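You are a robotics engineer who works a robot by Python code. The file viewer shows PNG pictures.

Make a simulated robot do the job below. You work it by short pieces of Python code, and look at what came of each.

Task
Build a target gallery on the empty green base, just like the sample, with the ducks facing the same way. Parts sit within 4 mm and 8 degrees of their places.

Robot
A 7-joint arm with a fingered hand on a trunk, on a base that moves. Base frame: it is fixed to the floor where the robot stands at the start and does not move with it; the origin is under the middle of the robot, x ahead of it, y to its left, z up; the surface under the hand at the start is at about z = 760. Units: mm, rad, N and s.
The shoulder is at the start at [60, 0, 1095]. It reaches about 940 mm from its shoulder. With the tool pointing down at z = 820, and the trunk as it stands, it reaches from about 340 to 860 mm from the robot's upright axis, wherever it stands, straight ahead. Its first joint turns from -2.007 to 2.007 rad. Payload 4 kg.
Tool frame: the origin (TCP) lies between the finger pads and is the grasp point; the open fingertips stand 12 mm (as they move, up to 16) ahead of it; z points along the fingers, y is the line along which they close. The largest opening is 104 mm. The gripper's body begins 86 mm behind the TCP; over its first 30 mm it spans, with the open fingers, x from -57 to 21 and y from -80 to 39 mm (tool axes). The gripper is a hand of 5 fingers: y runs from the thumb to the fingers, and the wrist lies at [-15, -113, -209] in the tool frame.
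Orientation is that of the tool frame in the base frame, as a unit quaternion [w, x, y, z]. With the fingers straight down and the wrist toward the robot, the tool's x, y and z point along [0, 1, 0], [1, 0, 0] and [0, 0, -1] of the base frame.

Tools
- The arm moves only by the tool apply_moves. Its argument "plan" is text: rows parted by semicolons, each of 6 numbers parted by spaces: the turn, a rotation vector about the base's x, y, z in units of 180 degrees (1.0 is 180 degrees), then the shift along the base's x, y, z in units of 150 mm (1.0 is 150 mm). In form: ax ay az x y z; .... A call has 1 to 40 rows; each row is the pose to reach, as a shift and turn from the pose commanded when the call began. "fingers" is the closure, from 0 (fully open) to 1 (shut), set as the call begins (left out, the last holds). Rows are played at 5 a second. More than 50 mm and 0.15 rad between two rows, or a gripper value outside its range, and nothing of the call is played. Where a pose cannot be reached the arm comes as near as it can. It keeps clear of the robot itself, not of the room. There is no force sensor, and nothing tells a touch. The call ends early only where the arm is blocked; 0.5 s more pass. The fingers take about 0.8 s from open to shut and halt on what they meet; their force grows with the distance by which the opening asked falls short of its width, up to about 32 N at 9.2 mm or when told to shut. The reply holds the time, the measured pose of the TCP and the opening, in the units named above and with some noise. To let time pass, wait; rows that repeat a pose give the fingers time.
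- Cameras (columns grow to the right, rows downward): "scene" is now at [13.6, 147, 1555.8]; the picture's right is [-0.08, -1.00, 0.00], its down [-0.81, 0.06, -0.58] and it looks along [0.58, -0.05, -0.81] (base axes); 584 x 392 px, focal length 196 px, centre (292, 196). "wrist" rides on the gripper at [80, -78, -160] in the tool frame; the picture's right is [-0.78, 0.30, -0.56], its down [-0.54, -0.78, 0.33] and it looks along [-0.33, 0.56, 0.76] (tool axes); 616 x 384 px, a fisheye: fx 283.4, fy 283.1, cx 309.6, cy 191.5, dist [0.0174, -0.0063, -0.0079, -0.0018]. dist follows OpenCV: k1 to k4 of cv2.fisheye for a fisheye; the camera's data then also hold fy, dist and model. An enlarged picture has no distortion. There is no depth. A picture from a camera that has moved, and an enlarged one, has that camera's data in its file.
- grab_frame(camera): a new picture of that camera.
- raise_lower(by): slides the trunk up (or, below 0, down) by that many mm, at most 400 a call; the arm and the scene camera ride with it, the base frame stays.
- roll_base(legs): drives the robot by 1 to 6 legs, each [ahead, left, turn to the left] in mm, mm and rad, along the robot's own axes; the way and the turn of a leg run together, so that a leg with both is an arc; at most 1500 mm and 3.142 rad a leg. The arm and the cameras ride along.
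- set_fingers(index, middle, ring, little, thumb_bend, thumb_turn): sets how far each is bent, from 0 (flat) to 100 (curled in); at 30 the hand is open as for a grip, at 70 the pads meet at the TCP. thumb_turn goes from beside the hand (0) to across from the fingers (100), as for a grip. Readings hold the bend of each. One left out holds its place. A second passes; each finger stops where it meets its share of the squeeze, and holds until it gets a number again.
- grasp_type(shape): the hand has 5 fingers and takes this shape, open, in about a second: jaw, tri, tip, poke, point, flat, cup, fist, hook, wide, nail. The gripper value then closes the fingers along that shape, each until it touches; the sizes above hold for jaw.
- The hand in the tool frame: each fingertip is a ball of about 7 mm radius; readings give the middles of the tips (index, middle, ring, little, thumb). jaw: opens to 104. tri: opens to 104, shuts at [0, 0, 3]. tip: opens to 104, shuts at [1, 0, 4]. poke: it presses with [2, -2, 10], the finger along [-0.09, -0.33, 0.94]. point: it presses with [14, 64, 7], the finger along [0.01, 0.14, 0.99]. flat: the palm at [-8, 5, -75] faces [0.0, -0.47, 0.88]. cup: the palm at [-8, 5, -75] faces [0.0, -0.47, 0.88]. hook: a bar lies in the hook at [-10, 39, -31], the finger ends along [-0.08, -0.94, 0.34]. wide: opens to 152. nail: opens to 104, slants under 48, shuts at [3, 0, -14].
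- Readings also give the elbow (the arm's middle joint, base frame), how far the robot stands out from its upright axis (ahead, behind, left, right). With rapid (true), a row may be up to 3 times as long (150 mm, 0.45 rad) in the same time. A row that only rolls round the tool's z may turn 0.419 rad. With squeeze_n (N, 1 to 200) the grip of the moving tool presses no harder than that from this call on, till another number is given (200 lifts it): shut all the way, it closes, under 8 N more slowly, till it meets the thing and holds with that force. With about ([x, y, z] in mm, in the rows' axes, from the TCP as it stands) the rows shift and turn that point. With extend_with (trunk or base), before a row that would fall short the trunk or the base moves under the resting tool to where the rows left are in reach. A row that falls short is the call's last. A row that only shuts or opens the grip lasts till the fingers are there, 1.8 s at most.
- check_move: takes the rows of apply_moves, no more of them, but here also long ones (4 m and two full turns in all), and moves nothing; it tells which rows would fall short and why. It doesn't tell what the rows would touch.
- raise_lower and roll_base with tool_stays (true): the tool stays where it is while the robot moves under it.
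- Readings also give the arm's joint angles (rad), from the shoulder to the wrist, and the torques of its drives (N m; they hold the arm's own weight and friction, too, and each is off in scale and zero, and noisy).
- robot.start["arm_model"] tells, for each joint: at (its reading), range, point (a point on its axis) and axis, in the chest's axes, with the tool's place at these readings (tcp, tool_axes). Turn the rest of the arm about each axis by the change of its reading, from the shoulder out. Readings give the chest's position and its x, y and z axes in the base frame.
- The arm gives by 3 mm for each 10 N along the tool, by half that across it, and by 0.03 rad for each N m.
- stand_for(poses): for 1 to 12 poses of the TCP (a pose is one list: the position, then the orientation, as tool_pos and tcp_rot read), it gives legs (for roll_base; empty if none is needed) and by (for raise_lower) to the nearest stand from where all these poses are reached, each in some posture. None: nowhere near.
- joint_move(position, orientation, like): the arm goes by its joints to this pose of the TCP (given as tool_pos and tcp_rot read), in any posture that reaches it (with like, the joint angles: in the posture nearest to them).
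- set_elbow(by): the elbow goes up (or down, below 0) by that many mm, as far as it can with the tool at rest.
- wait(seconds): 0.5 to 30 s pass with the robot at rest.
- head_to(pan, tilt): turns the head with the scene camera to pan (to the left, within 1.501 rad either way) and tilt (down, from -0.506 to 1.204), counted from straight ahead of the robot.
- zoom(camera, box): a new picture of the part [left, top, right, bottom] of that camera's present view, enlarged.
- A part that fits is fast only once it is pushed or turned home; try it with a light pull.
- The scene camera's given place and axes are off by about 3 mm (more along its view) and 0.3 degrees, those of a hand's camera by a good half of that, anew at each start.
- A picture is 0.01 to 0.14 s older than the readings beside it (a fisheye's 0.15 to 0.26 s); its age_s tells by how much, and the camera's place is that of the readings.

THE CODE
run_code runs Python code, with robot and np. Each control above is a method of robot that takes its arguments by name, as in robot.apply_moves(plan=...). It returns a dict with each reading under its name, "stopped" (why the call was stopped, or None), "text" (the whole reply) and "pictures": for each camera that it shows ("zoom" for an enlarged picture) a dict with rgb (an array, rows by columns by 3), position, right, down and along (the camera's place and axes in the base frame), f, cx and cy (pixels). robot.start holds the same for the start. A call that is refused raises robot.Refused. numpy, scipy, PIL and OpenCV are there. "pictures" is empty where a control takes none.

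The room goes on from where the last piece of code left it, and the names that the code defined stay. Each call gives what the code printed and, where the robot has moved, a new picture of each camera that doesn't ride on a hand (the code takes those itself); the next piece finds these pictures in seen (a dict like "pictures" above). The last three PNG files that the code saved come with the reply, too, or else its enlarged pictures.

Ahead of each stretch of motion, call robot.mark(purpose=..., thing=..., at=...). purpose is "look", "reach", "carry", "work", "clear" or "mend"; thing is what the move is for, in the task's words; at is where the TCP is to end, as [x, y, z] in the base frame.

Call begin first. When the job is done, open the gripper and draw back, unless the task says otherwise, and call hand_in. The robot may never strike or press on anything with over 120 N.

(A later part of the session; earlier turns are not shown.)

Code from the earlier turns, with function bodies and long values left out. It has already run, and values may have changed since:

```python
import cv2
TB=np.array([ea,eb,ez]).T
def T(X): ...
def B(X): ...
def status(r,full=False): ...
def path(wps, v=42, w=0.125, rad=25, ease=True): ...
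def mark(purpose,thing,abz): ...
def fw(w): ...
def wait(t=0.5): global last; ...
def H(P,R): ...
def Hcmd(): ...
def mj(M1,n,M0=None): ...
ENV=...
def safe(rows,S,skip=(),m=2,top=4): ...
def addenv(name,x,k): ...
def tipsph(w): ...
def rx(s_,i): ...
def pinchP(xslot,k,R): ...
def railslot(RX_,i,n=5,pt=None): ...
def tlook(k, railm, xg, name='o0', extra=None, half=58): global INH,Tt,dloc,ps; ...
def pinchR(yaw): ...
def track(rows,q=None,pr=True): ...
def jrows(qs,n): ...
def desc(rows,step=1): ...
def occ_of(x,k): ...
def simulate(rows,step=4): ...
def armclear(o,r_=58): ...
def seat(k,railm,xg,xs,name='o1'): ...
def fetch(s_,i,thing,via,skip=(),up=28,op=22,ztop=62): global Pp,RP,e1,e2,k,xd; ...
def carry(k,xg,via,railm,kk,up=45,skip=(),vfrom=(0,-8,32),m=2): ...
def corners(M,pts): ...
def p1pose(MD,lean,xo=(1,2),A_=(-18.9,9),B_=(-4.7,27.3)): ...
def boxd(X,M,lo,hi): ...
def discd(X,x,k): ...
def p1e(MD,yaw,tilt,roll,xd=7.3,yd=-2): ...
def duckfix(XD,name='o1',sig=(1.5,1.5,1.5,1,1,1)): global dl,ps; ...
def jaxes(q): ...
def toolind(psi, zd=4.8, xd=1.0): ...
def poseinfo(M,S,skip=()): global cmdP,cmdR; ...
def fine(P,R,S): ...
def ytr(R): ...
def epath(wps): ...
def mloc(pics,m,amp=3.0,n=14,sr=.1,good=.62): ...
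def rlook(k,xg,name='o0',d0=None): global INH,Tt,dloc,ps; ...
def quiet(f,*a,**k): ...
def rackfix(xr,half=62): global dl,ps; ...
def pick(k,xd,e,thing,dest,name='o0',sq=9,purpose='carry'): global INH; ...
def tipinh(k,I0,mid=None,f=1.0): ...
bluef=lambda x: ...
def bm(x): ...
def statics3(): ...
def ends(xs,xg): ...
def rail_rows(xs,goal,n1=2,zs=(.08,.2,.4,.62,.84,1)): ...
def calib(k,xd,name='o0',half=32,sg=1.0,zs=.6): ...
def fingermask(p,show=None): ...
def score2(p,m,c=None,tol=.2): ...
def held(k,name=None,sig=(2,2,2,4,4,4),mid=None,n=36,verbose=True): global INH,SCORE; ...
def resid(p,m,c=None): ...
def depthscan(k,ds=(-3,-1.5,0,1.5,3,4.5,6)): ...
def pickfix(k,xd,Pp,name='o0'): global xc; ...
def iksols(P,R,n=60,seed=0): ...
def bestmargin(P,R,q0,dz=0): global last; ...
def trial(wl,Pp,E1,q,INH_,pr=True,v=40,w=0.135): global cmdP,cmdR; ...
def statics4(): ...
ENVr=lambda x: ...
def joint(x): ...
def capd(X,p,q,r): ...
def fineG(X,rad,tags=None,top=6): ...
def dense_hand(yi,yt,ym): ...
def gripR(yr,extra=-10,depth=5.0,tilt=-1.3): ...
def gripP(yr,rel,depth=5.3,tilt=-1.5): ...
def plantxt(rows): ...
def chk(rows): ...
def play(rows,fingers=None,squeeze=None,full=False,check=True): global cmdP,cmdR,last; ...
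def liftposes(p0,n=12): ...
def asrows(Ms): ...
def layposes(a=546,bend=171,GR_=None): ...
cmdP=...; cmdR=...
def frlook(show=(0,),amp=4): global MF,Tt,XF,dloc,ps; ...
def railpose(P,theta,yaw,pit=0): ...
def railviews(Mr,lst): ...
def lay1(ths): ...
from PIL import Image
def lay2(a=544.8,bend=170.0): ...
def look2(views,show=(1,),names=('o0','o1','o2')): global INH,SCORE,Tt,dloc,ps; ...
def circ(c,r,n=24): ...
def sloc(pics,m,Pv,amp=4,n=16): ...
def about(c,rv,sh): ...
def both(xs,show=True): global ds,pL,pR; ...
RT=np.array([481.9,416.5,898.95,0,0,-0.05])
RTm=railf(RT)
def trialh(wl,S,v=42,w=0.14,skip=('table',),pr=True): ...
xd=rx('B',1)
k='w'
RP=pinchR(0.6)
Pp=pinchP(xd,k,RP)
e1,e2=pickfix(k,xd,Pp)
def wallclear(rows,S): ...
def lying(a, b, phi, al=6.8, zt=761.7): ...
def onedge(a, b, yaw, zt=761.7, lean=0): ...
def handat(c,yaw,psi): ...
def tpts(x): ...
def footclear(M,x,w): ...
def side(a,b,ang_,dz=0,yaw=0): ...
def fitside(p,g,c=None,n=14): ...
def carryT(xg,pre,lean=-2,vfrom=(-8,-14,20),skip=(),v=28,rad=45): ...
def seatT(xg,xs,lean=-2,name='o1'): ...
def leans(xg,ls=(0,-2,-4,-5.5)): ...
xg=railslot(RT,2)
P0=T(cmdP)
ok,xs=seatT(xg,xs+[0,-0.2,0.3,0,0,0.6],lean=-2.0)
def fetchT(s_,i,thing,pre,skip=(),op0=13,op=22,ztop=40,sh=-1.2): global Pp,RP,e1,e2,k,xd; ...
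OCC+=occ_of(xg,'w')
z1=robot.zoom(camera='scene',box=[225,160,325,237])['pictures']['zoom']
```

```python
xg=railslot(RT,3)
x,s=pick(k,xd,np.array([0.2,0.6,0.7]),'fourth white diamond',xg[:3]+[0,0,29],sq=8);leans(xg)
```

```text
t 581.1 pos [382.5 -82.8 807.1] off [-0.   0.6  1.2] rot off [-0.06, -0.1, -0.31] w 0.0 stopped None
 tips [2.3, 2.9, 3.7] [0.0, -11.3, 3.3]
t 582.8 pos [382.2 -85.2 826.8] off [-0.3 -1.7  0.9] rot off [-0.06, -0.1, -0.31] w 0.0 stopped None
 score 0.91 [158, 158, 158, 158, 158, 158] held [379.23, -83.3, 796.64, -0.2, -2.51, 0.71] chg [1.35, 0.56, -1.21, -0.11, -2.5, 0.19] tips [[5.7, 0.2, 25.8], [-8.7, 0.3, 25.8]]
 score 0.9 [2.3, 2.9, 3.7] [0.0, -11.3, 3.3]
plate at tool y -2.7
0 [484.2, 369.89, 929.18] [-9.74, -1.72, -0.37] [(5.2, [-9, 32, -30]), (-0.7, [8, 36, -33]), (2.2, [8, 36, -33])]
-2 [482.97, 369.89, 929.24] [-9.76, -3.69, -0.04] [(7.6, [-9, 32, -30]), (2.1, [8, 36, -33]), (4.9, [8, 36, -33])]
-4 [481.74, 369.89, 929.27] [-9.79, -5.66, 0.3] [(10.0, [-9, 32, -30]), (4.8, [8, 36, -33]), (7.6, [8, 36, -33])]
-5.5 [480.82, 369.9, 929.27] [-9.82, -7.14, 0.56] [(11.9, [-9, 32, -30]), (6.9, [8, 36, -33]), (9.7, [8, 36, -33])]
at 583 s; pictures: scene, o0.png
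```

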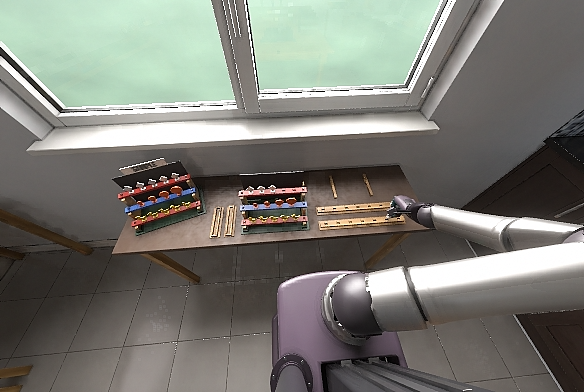

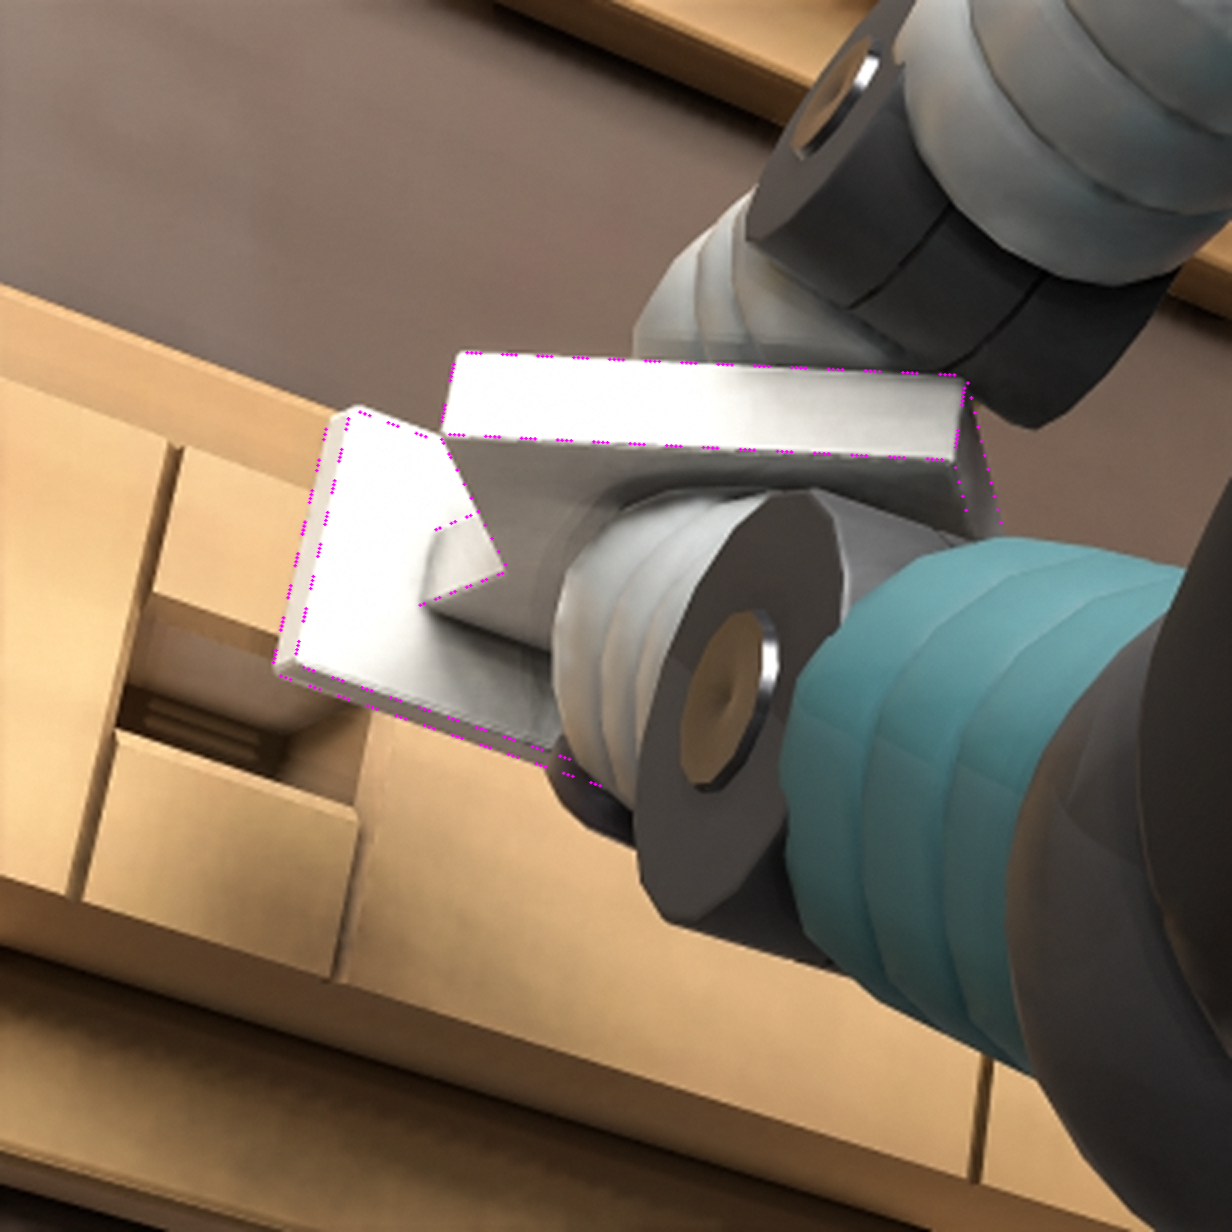

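```python
del ENV['F5'];P0=T(cmdP)
xs=carryT(xg,[(P0+[4,6,42],0),([452,170,968],1),([466,305,974],1)],lean=-3.5,vfrom=(-8,-14,20),v=30,rad=60)
```

```text
goal [481.9, 369.89, 942.97] [-9.78, -5.17, 0.22]
 clearance [('railT', (2.5, 19.7, [1, -4, 33])), ('rackF', (9.8, 0.0, [1, -4, 33])), ('W2', (14.1, 19.7, [8, -4, 5])), ('table', (26.3, 0.0, [1, -4, 33])), ('pinR', (28.2, 15.3, [1, -4, 33]))]
 wall clearance 12.2
   min [-0.09, 0.21, 0.27, 1.99, 0.1, -0.54, -1.31] max [1.57, 0.92, 0.83, 2.26, 1.62, -0.01, -0.84] end [-0.09, 0.44, 0.41, 2.07, 1.53, -0.54, -1.14]
   arm clearance (231, 'W2') joint margin [0.38, 0.53, 1.73, 0.39, 1.25, 1.46, 1.69]
t 588.0 pos [480.8 366.3 942.6] off [-1.1 -3.6 -0.4] rot off [-0.07, 0.19, 0.15] w 0.0 stopped None
t 588.5 pos [480.9 366.1 942.6] off [-1.  -3.8 -0.4] rot off [-0.07, 0.19, 0.15] w 0.0 stopped None
 tips [[1.5, 3.7, 3.6], [-9.4, -2.2, -59.1], [-24.6, -4.1, -65.7], [-35.8, -5.8, -70.5], [0.0, -11.3, 3.3]] bend [69.0, 100.0, 100.0, 100.0, 68.0, 100.0] 
 q [0.01, 0.44, 0.51, 2.086, 1.52, -0.569, -1.159] tq [0.0, -12.97, 0.85, -5.47, -0.49, -0.38, 0.03] elbow [ 178.5  226.6 1413. ]
 score 0.79 [128, 127, 127, 126, 126, 126] held [478.99, 367.61, 914.75, 0.47, -3.05, -0.19] chg [0.25, 0.96, 1.05, 0.6, 0.23, -0.34] tips [[5.9, -1.4, 24.9], [-9.1, -0.4, 24.7]]
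 fit n,med mm: [(249, 0.04)]
 loc corr [0.58, 2.25, 0.32, 0.05, -0.1, -0.06] true tcp [480.  367.4 943.5] true-cmd [-1.9 -2.4  0.6] rot [-0.08, 0.12, 0.13]
 depth fix -0.9 rel to slot [-2.57, -1.14, 16.89, 0.52, -3.15, -0.21] tab tip [-2.13, -1.07, 8.9]
at 588 s; pictures: scene, o0.png
```

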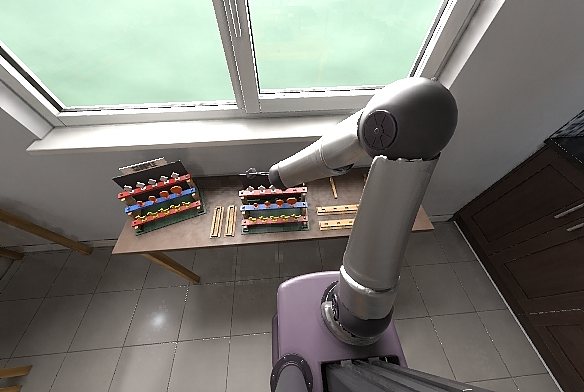

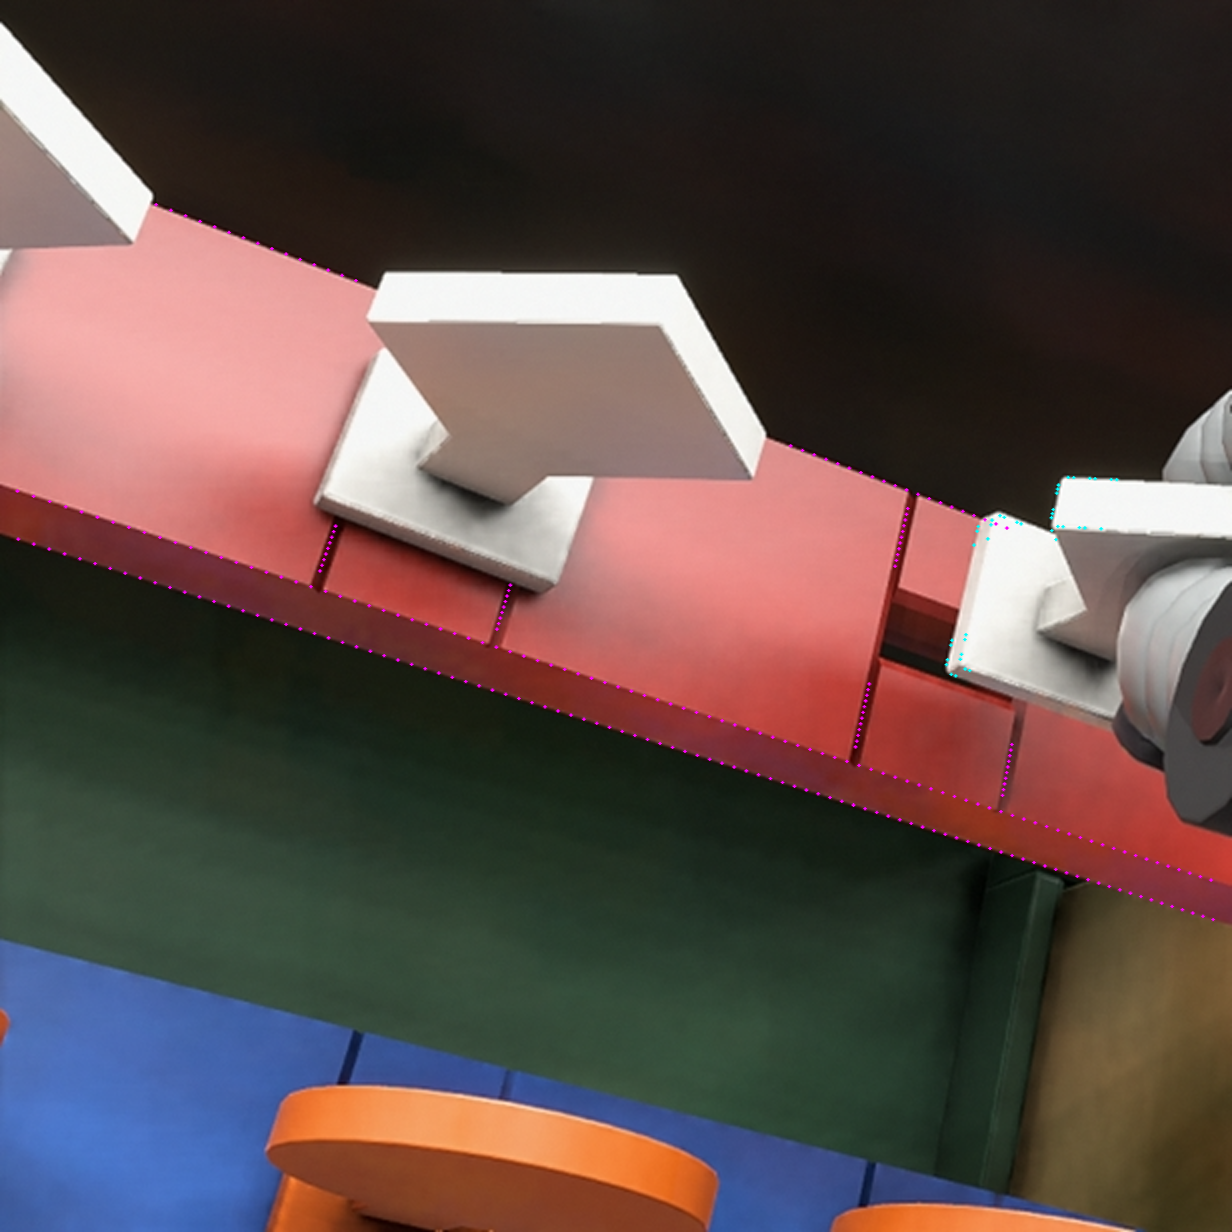

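```python
M1=Hcmd();M1[:3,3]+=[1.6,0.0,-5.5]
r=play(mj(M1,3));r=wait();status(r)
xs=tlook('w',RTm,xg)
```

```text
t 589.4 pos [483.1 368.6 938. ] off [-0.4 -1.3  0.5] rot off [-0.07, 0.19, 0.15] w 0.0 stopped None
t 589.9 pos [482.6 368.7 937.6] off [-0.8 -1.1  0.1] rot off [-0.07, 0.19, 0.15] w 0.0 stopped None
 score 0.80 [137, 137, 137, 136, 136, 136] held [482.83, 370.64, 908.56, 0.5, -3.03, -0.48] chg [0.29, -0.37, -0.63, 0.04, 0.08, -0.18] tips [[5.9, -1.4, 24.8], [-9.1, -0.5, 24.6]]
 fit n,med mm: [(235, 0.04)]
 loc corr [-1.0, 1.16, 1.04, 0.02, -0.08, 0.02] true tcp [482.2 369.4 937.9] true-cmd [-1.3 -0.5  0.5] rot [-0.12, 0.08, 0.11]
 depth fix -0.9 rel to slot [-0.32, 0.78, 11.42, 0.52, -3.11, -0.41] tab tip [0.12, 0.86, 3.43]
at 590 s; pictures: scene, o0.png
```

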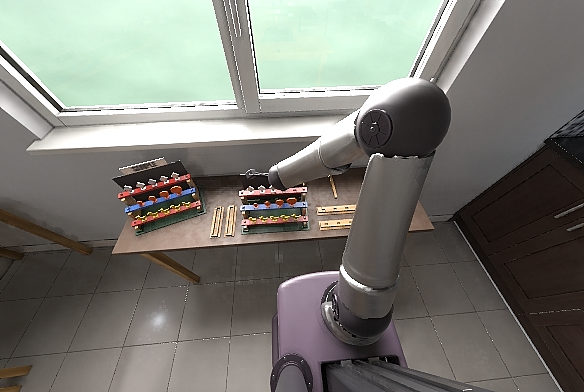

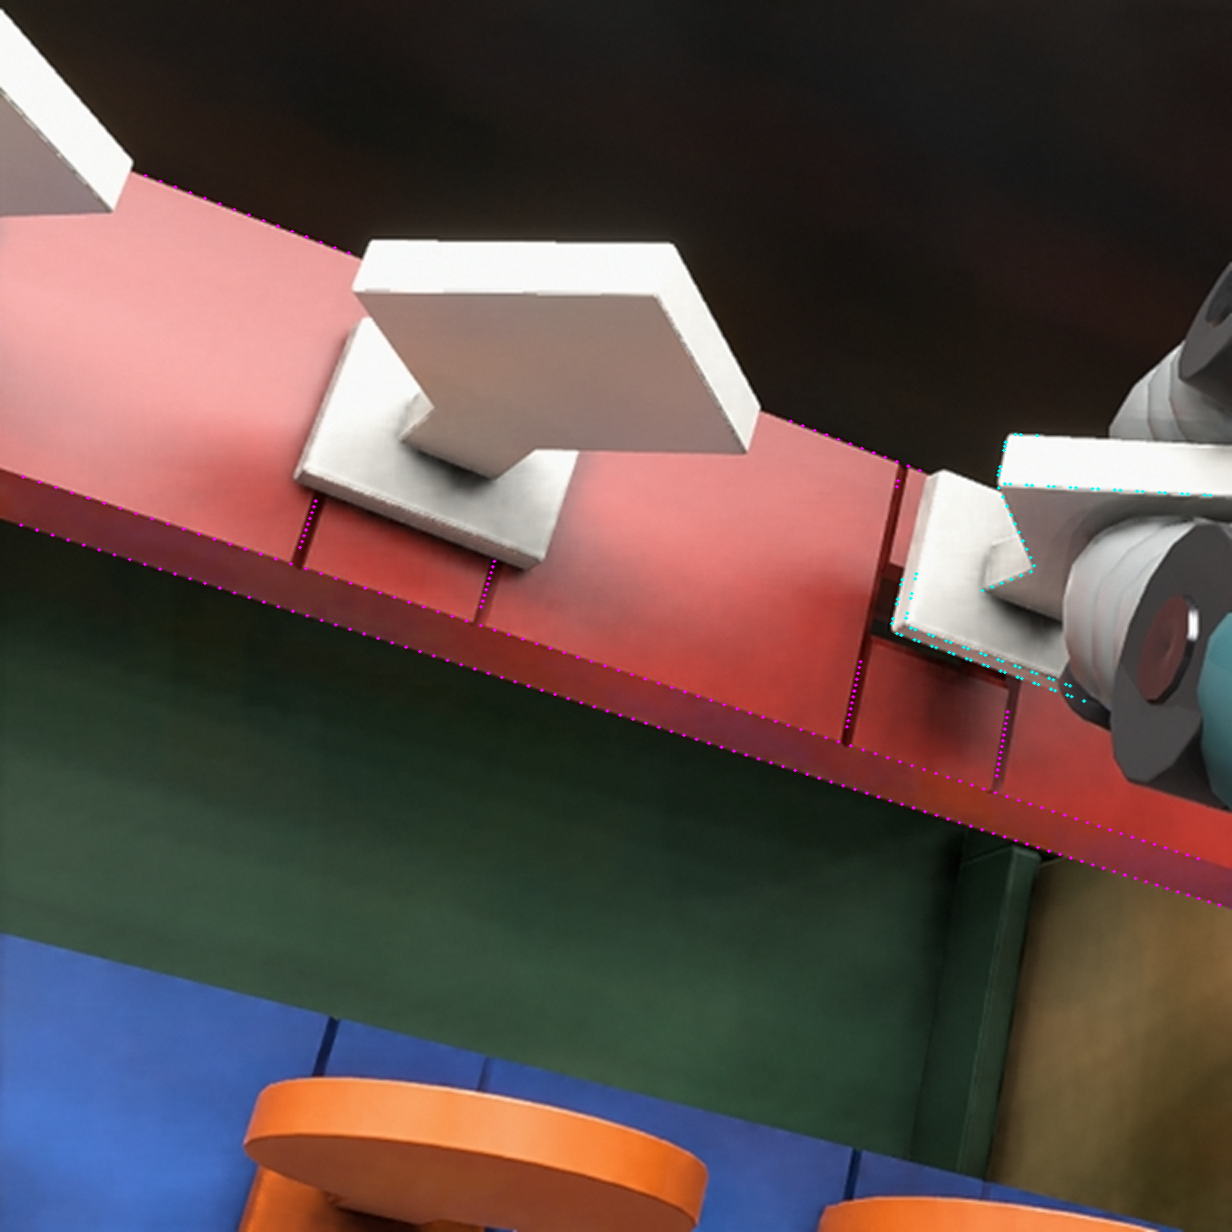

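```python
ok,xs=seatT(xg,xs+[0.1,-0.1,0,0,0,0],lean=-3.1);leans(xg,(-3.1,))
```

```text
wall clearance 4.9
t 591.5 pos [483.6 367.7 927. ] off [ 0.2 -1.8  0.5] rot off [-0.09, -0.11, -0.11] w 0.0 stopped None
t 592.0 pos [484.  367.9 928.7] off [ 0.6 -1.5  2.2] rot off [-0.09, -0.11, -0.11] w 0.0 stopped None
 score 0.79 [135, 131, 131, 131, 131, 131] held [482.73, 370.13, 898.22, -0.09, -0.87, -0.66] chg [-0.58, -0.52, -0.77, -0.07, 2.32, -0.34] tips [[5.8, -1.2, 25.0], [-8.3, -0.5, 23.9]]
 fit n,med mm: [(221, 0.05)]
 loc corr [-0.58, 1.05, 0.74, 0.03, -0.09, -0.02] true tcp [483.4 369.1 927.3] true-cmd [-0.  -0.3  0.9] rot [-0.1, -0.1, -0.17]
 depth fix -0.2 rel to slot [0.27, -0.15, 0.16, -0.06, -0.96, -0.62] tab tip [0.4, -0.16, -7.84]
 seated
plate at tool y -2.3
-3.1 [481.78, 369.26, 928.0] [-8.92, -7.47, -0.0] [(10.8, [-9, 32, -30]), (5.7, [8, 36, -33]), (8.6, [8, 36, -33])]
at 592 s; pictures: scene, o1.png
```

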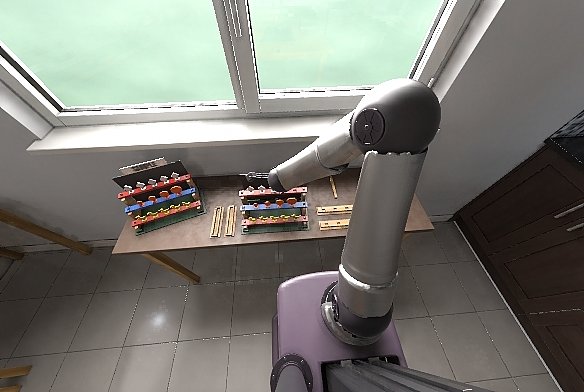

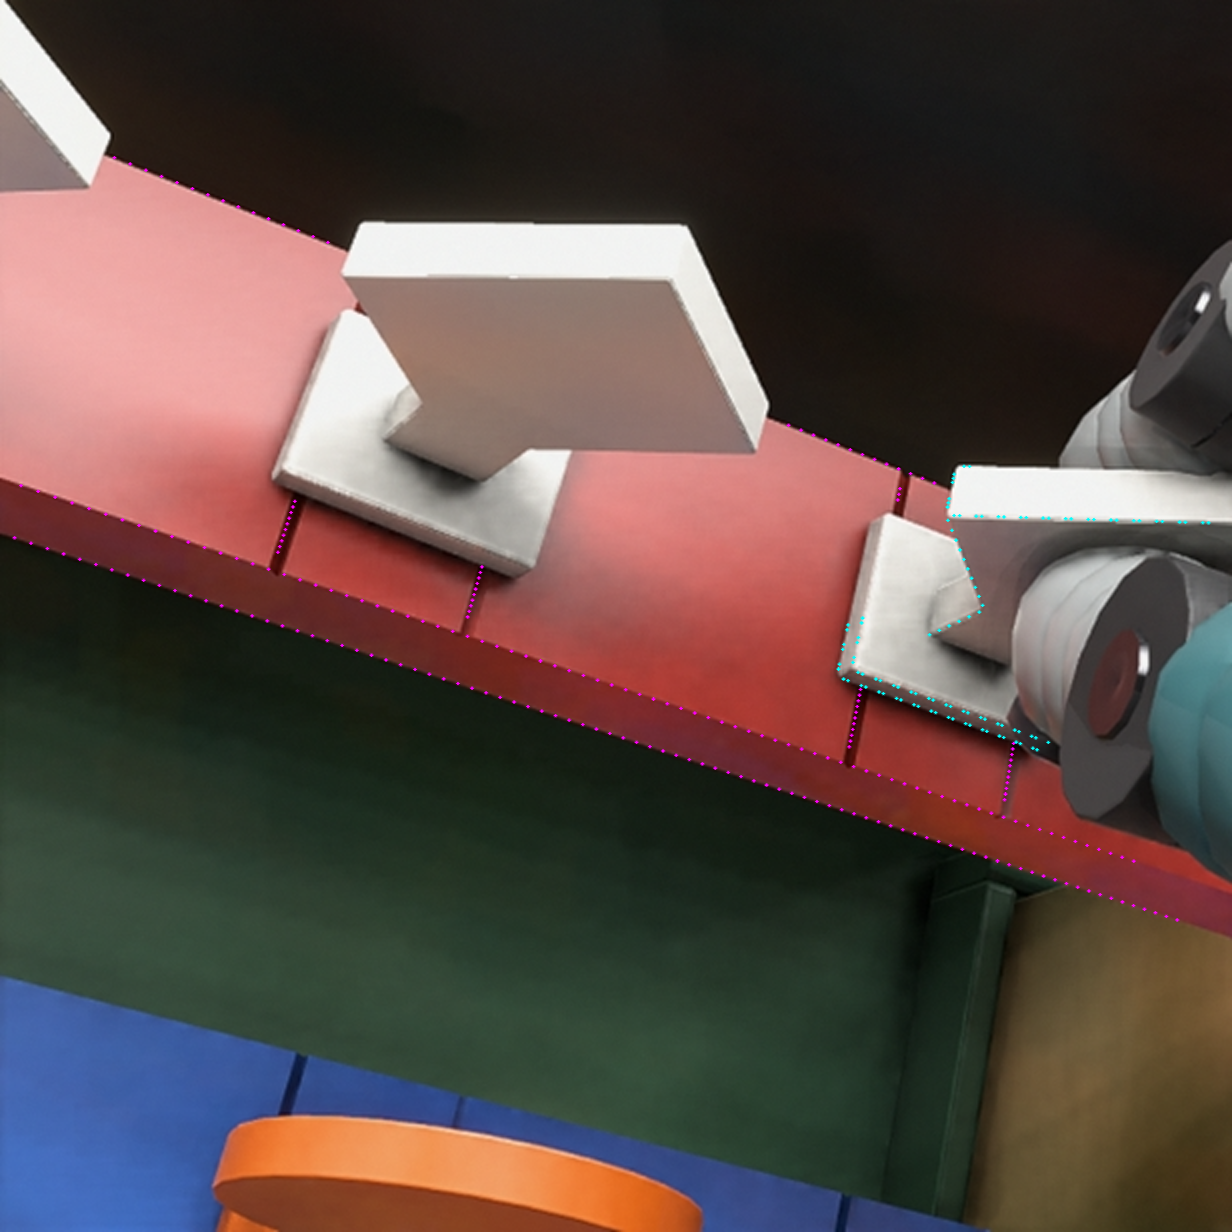

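```python
addenv('W3',xg,'w');OCC+=occ_of(xg,'w')
fetchT('B',6,'fifth white diamond',[[463,220,966],[459,-85,885]],skip=('W3',),op0=11,sh=-2.6)
z1=robot.zoom(camera='scene',box=[225,160,325,237])['pictures']['zoom'];Image.fromarray(cv2.resize(z1['rgb'],None,fx=2,fy=2,interpolation=cv2.INTER_CUBIC)).save('a.png')
```

```text
clearance [('railT', (16.3, 0.0, [0, -12, 3])), ('B6', (17.4, 17.7, [0, -12, 3])), ('W2', (23.9, 0.0, [0, -15, -4])), ('C3', (27.2, 1.7, [0, -12, 3])), ('C2', (31.6, 1.7, [0, -12, 3]))]
 wall clearance 2.8
   min [-0.01, 0.25, 0.37, 1.67, 0.42, -0.59, -1.37] max [1.32, 0.95, 0.7, 2.22, 1.59, 0.15, -1.04] end [1.32, 0.95, 0.61, 1.67, 0.42, 0.15, -1.3]
   arm clearance (213, 'W3') joint margin [0.64, 0.56, 1.87, 0.44, 1.28, 1.42, 1.64]
t 596.8 pos [ 457.9 -141.3  847.8] off [-0.3 -4.2  1.2] rot off [0.02, -0.17, 0.01] w 11.6 stopped None
 clearance [('rackB', (16.8, 4.7, [0, -18, 3])), ('table', (33.3, 4.7, [0, -18, 3]))]
t 598.1 pos [ 458.8 -139.   807.7] off [ 0.6 -1.9  1.1] rot off [0.01, -0.17, 0.11] w 21.0 stopped None
t 598.6 pos [ 458.9 -138.8  807.8] off [ 0.7 -1.8  1.2] rot off [0.02, -0.17, 0.01] w 21.0 stopped None
 loc score 0.54 try 0 fit n,med mm: [(342, 0.05)]
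 loc corr [1.26, 1.89, 2.97, 0.02, -0.13, -0.03] true tcp [ 459.1 -136.6  809.5] true-cmd [0.8 0.5 2.9] rot [0.04, -0.41, 0.06]
 calib 0.93 [455.98, -136.45, 778.46, -0.04, 0.04, 0.59, 15.09, 24.07, 17.23] d [0.2, -0.26, 0.16, -0.04, 0.04, -0.01, 0.09, 0.17, 0.08] sd [0.22, 0.27, 0.57, 0.24, 0.19, 0.33, 0.13, 0.21, 0.19]
 err rack [0.84, 0.47, 2.89] err part [0.65, 0.72, 2.72] off [ 0.7 -1.8  1.2]
at 599 s; pictures: scene, o0.png, a.png
```

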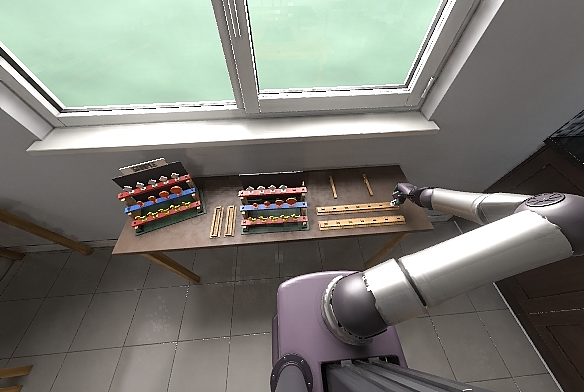

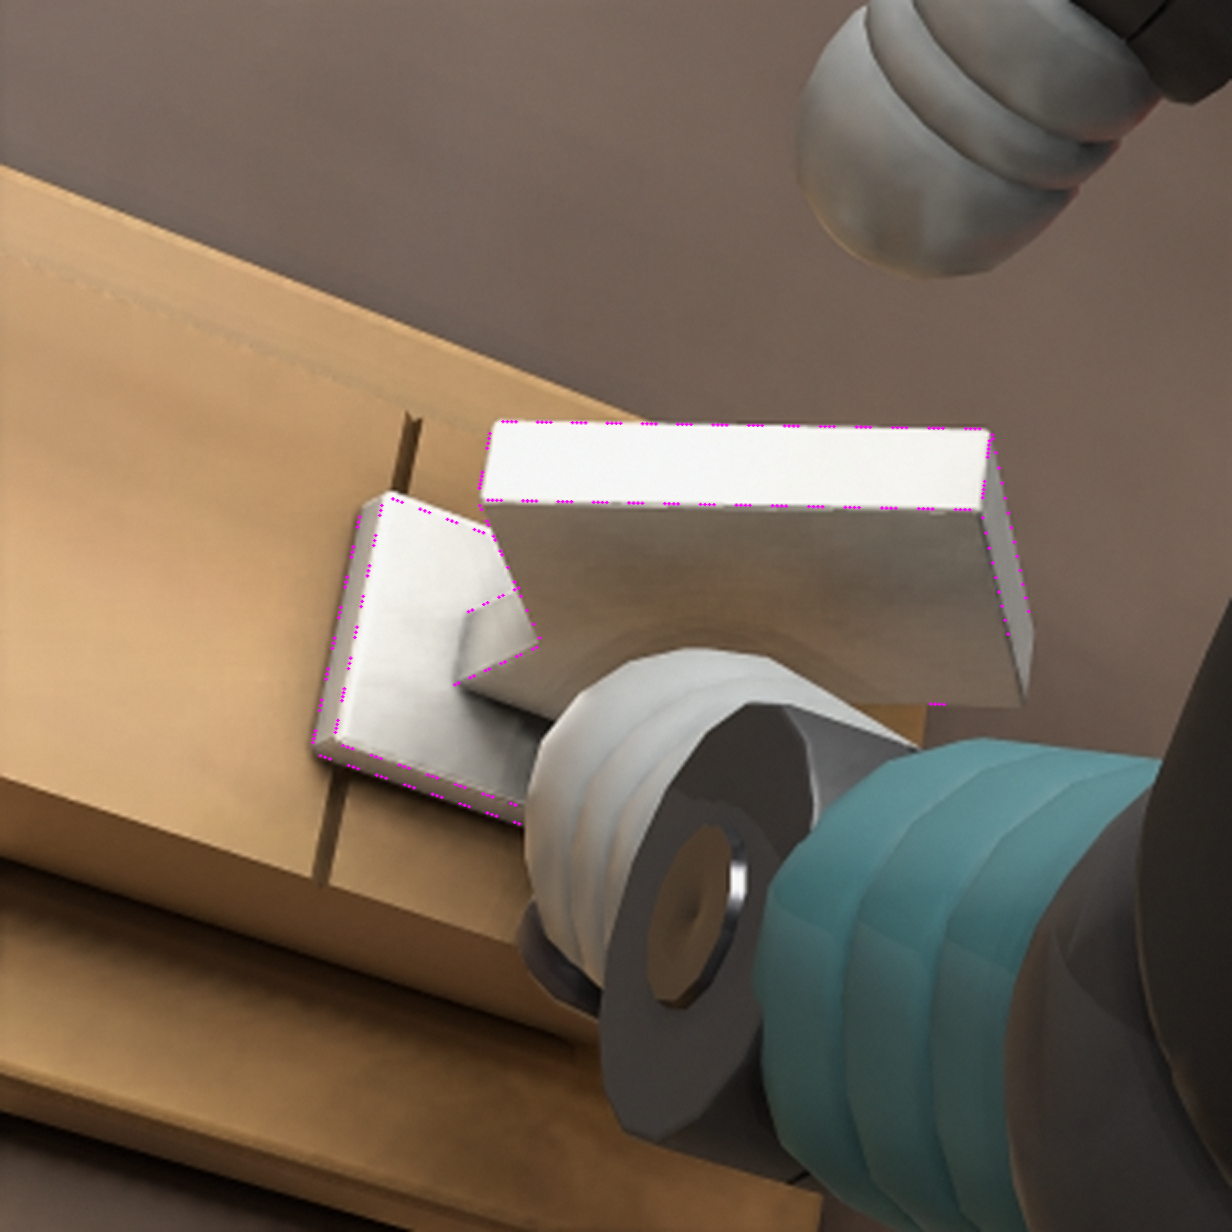

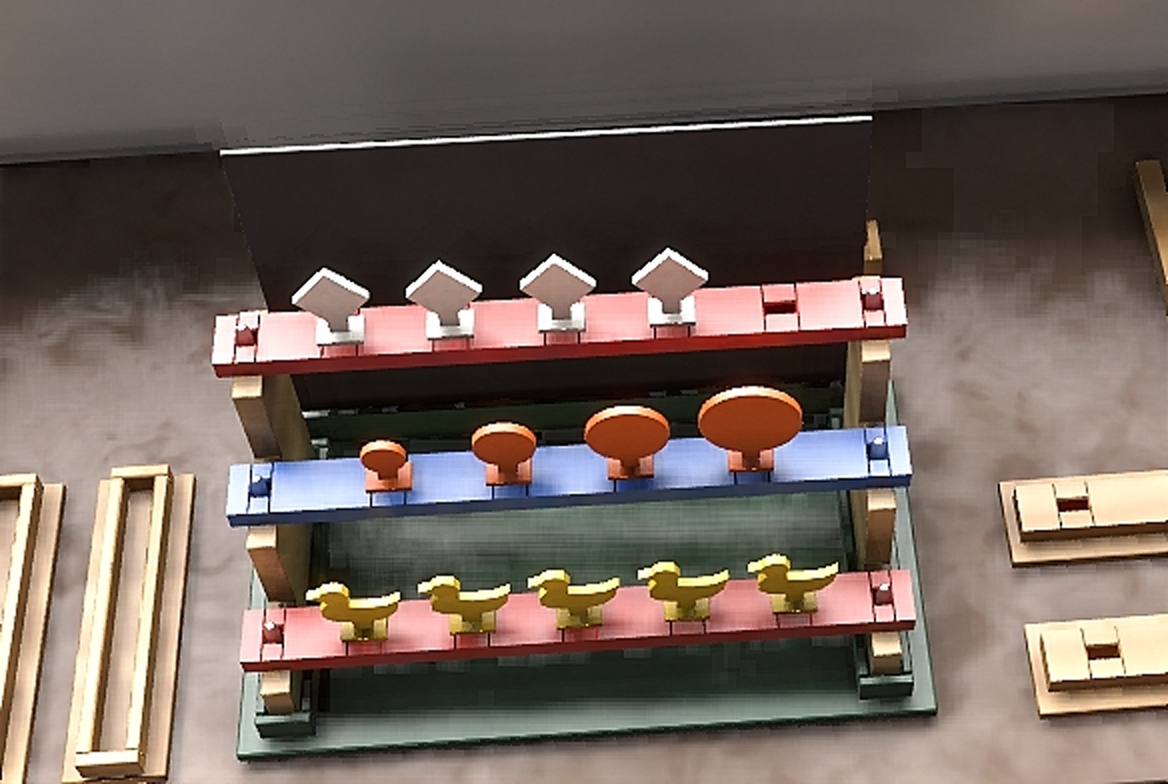

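```python
xg=railslot(RT,4)
x,s=pick(k,xd,np.array([0.8,1.0,2.3]),'fifth white diamond',xg[:3]+[0,0,29],sq=8);leans(xg)
```

```text
t 599.9 pos [ 457.4 -138.8  803.7] off [-0.  -0.7 -0.6] rot off [0.02, -0.17, 0.01] w 1.2 stopped None
 tips [1.4, 7.2, 4.7] [0.1, -6.5, 2.9]
t 601.5 pos [ 457.5 -139.2  824. ] off [ 0.1 -1.1 -0.3] rot off [-0.06, -0.26, 0.01] w 0.1 stopped None
 score 0.89 [149, 149, 149, 148, 148, 148] held [456.97, -137.54, 798.82, -0.97, 4.96, -0.21] chg [2.5, 0.31, 3.16, -0.86, 4.89, -0.8] tips [[5.8, -1.2, 21.5], [-8.1, -0.5, 21.1]]
 score 0.89 [1.4, 7.2, 4.7] [0.1, -6.5, 2.9]
plate at tool y 2.0
0 [479.6, 324.77, 924.76] [-8.81, -9.01, 1.81] [(12.0, [8, 32, -33]), (8.4, [8, 36, -33]), (11.4, [8, 36, -33])]
-2 [478.53, 324.77, 924.67] [-8.87, -10.99, 2.12] [(14.5, [8, 32, -33]), (11.0, [8, 36, -33]), (13.9, [8, 36, -33])]
-4 [477.46, 324.77, 924.55] [-8.93, -12.96, 2.43] [(17.0, [8, 32, -33]), (13.6, [8, 36, -33]), (16.5, [8, 36, -33])]
-5.5 [476.66, 324.77, 924.44] [-8.99, -14.45, 2.67] [(18.9, [8, 32, -33]), (15.5, [8, 36, -33]), (18.5, [8, 36, -33])]
at 601 s; pictures: scene, o0.png
```

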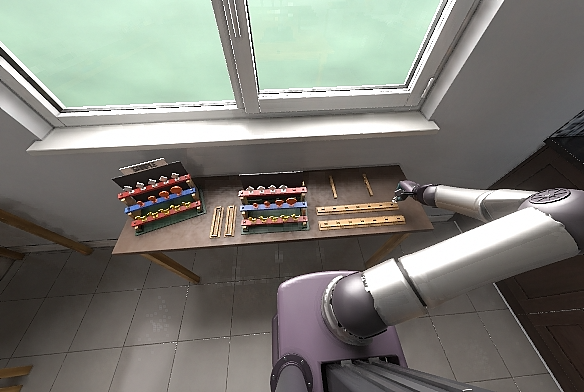

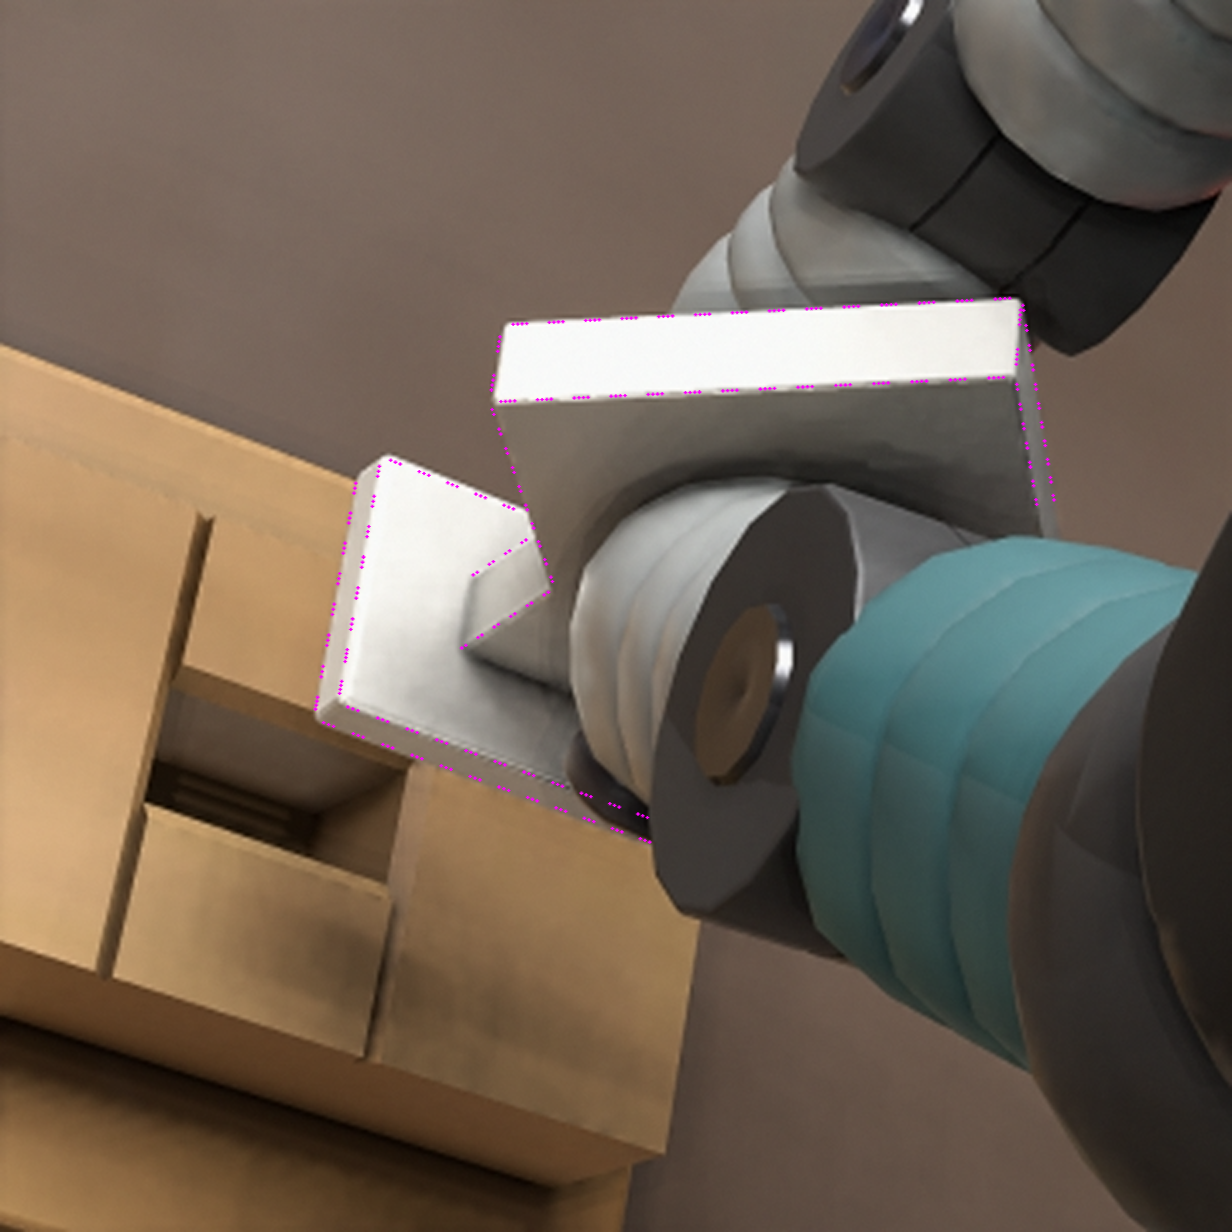

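```python
del ENV['B6'];P0=T(cmdP)
xs=carryT(xg,[(P0+[1,8,42],0),([463,130,960],1),([467,268,972],1)],lean=-0.5,vfrom=(-6,-12,20),v=30,rad=60)
```

```text
goal [478.88, 324.77, 938.44] [-8.83, -9.51, 1.88]
 clearance [('railT', (2.5, 19.7, [1, -3, 29])), ('rackB', (12.5, 0.0, [1, -3, 29])), ('W3', (14.1, 19.7, [9, 1, 1])), ('pinR', (21.0, 17.3, [1, -3, 29])), ('table', (29.0, 0.0, [1, -3, 29]))]
 wall clearance 16.1
   min [0.51, 0.38, 0.6, 1.67, 0.45, -0.75, -1.35] max [1.33, 0.97, 1.0, 2.28, 1.19, 0.14, -1.01] end [0.51, 0.59, 0.96, 2.2, 1.13, -0.75, -1.01]
   arm clearance (226, 'W3') joint margin [0.63, 0.7, 1.57, 0.38, 1.67, 1.25, 1.65]
t 606.6 pos [476.6 323.6 938.8] off [-2.3 -1.1  0.4] rot off [-0.17, 0.25, -0.21] w 0.5 stopped None
t 607.1 pos [476.6 323.5 938.7] off [-2.3 -1.3  0.3] rot off [-0.17, 0.25, -0.21] w 0.1 stopped None
 tips [[2.4, 7.7, 3.7], [-8.6, -1.6, -57.5], [-25.6, -4.2, -65.5], [-36.9, -5.2, -70.7], [0.1, -6.5, 2.9]] bend [69.0, 100.0, 100.0, 100.0, 70.0, 100.0] 
 q [0.485, 0.56, 0.932, 2.204, 1.148, -0.724, -1.004] tq [0.06, -11.81, 2.41, -4.73, -0.61, -0.5, 0.03] elbow [ 192.5  139.8 1390.5]
 score 0.83 [141, 141, 141, 141, 141, 140] held [479.35, 326.63, 913.89, -0.3, -0.54, -0.54] chg [-0.19, 0.29, 0.8, -0.15, -0.21, -0.41] tips [[6.5, -0.6, 21.8], [-7.8, -0.9, 20.4]]
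 fit n,med mm: [(239, 0.04)]
 loc corr [-0.88, 0.33, 0.23, 0.05, -0.08, -0.07] true tcp [476.3 325.2 938.3] true-cmd [-2.6  0.4 -0.1] rot [-0.09, 0.1, -0.15]
 depth fix 0.6 rel to slot [-3.05, 0.39, 14.69, -0.25, -0.61, -0.56] tab tip [-2.97, 0.36, 6.69]
at 607 s; pictures: scene, o0.png
```

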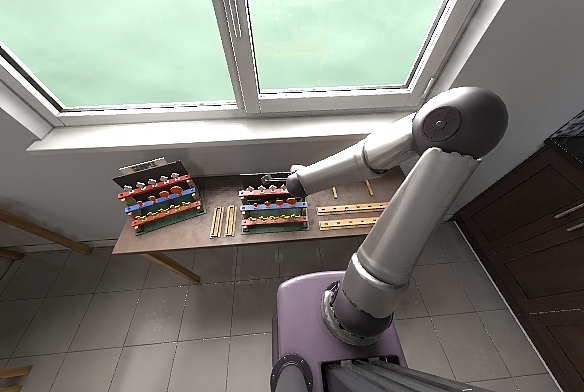

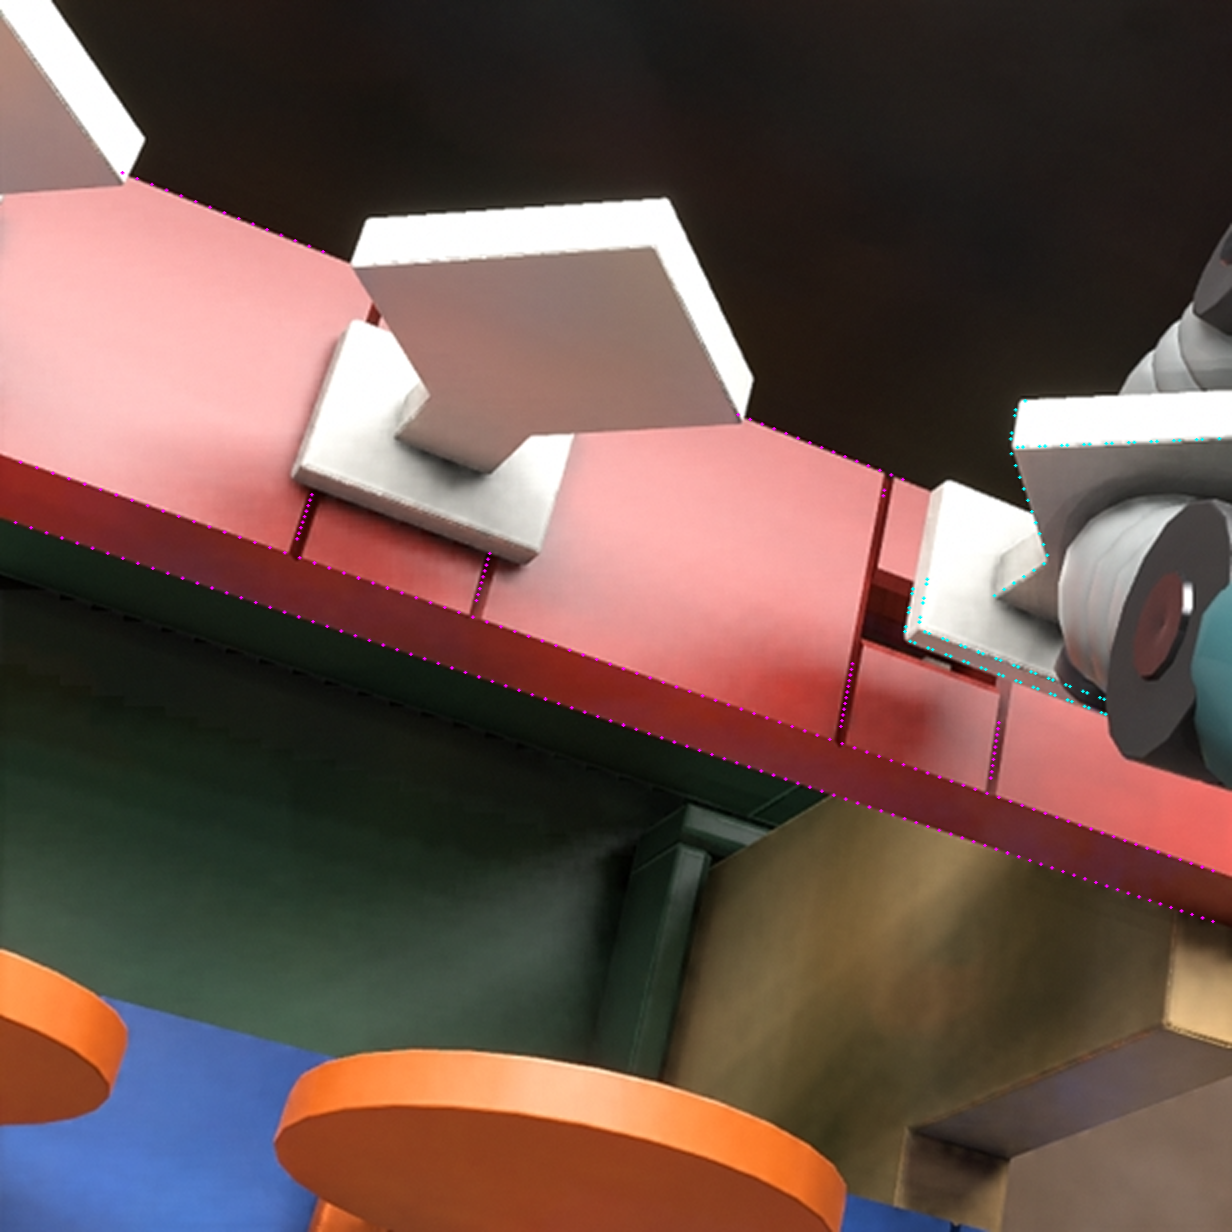

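```python
M1=Hcmd();M1[:3,3]+=[1.7,-0.4,-3.8]
r=play(mj(M1,3));r=wait();status(r)
xs=tlook('w',RTm,xg)
```

```text
t 608.0 pos [478.6 323.4 934.9] off [-2.  -1.   0.3] rot off [-0.17, 0.25, -0.21] w 0.0 stopped None
t 608.5 pos [478.6 323.5 934.9] off [-2.  -0.9  0.3] rot off [-0.17, 0.25, -0.21] w 0.0 stopped None
 score 0.77 [128, 128, 128, 128, 128, 128] held [482.04, 324.01, 910.15, 0.18, -1.75, -0.36] chg [0.41, 0.58, -0.42, 0.49, -1.18, 0.27] tips [[6.3, -0.8, 22.6], [-8.7, 0.1, 21.3]]
 fit n,med mm: [(237, 0.04)]
 loc corr [-0.88, 1.31, -0.48, 0.02, -0.08, 0.0] true tcp [478.3 323.2 934.8] true-cmd [-2.3 -1.1  0.1] rot [-0.13, 0.06, -0.17]
 depth fix -0.1 rel to slot [-0.69, -0.95, 10.83, 0.2, -1.83, -0.31] tab tip [-0.43, -0.92, 2.83]
at 608 s; pictures: scene, o0.png
```

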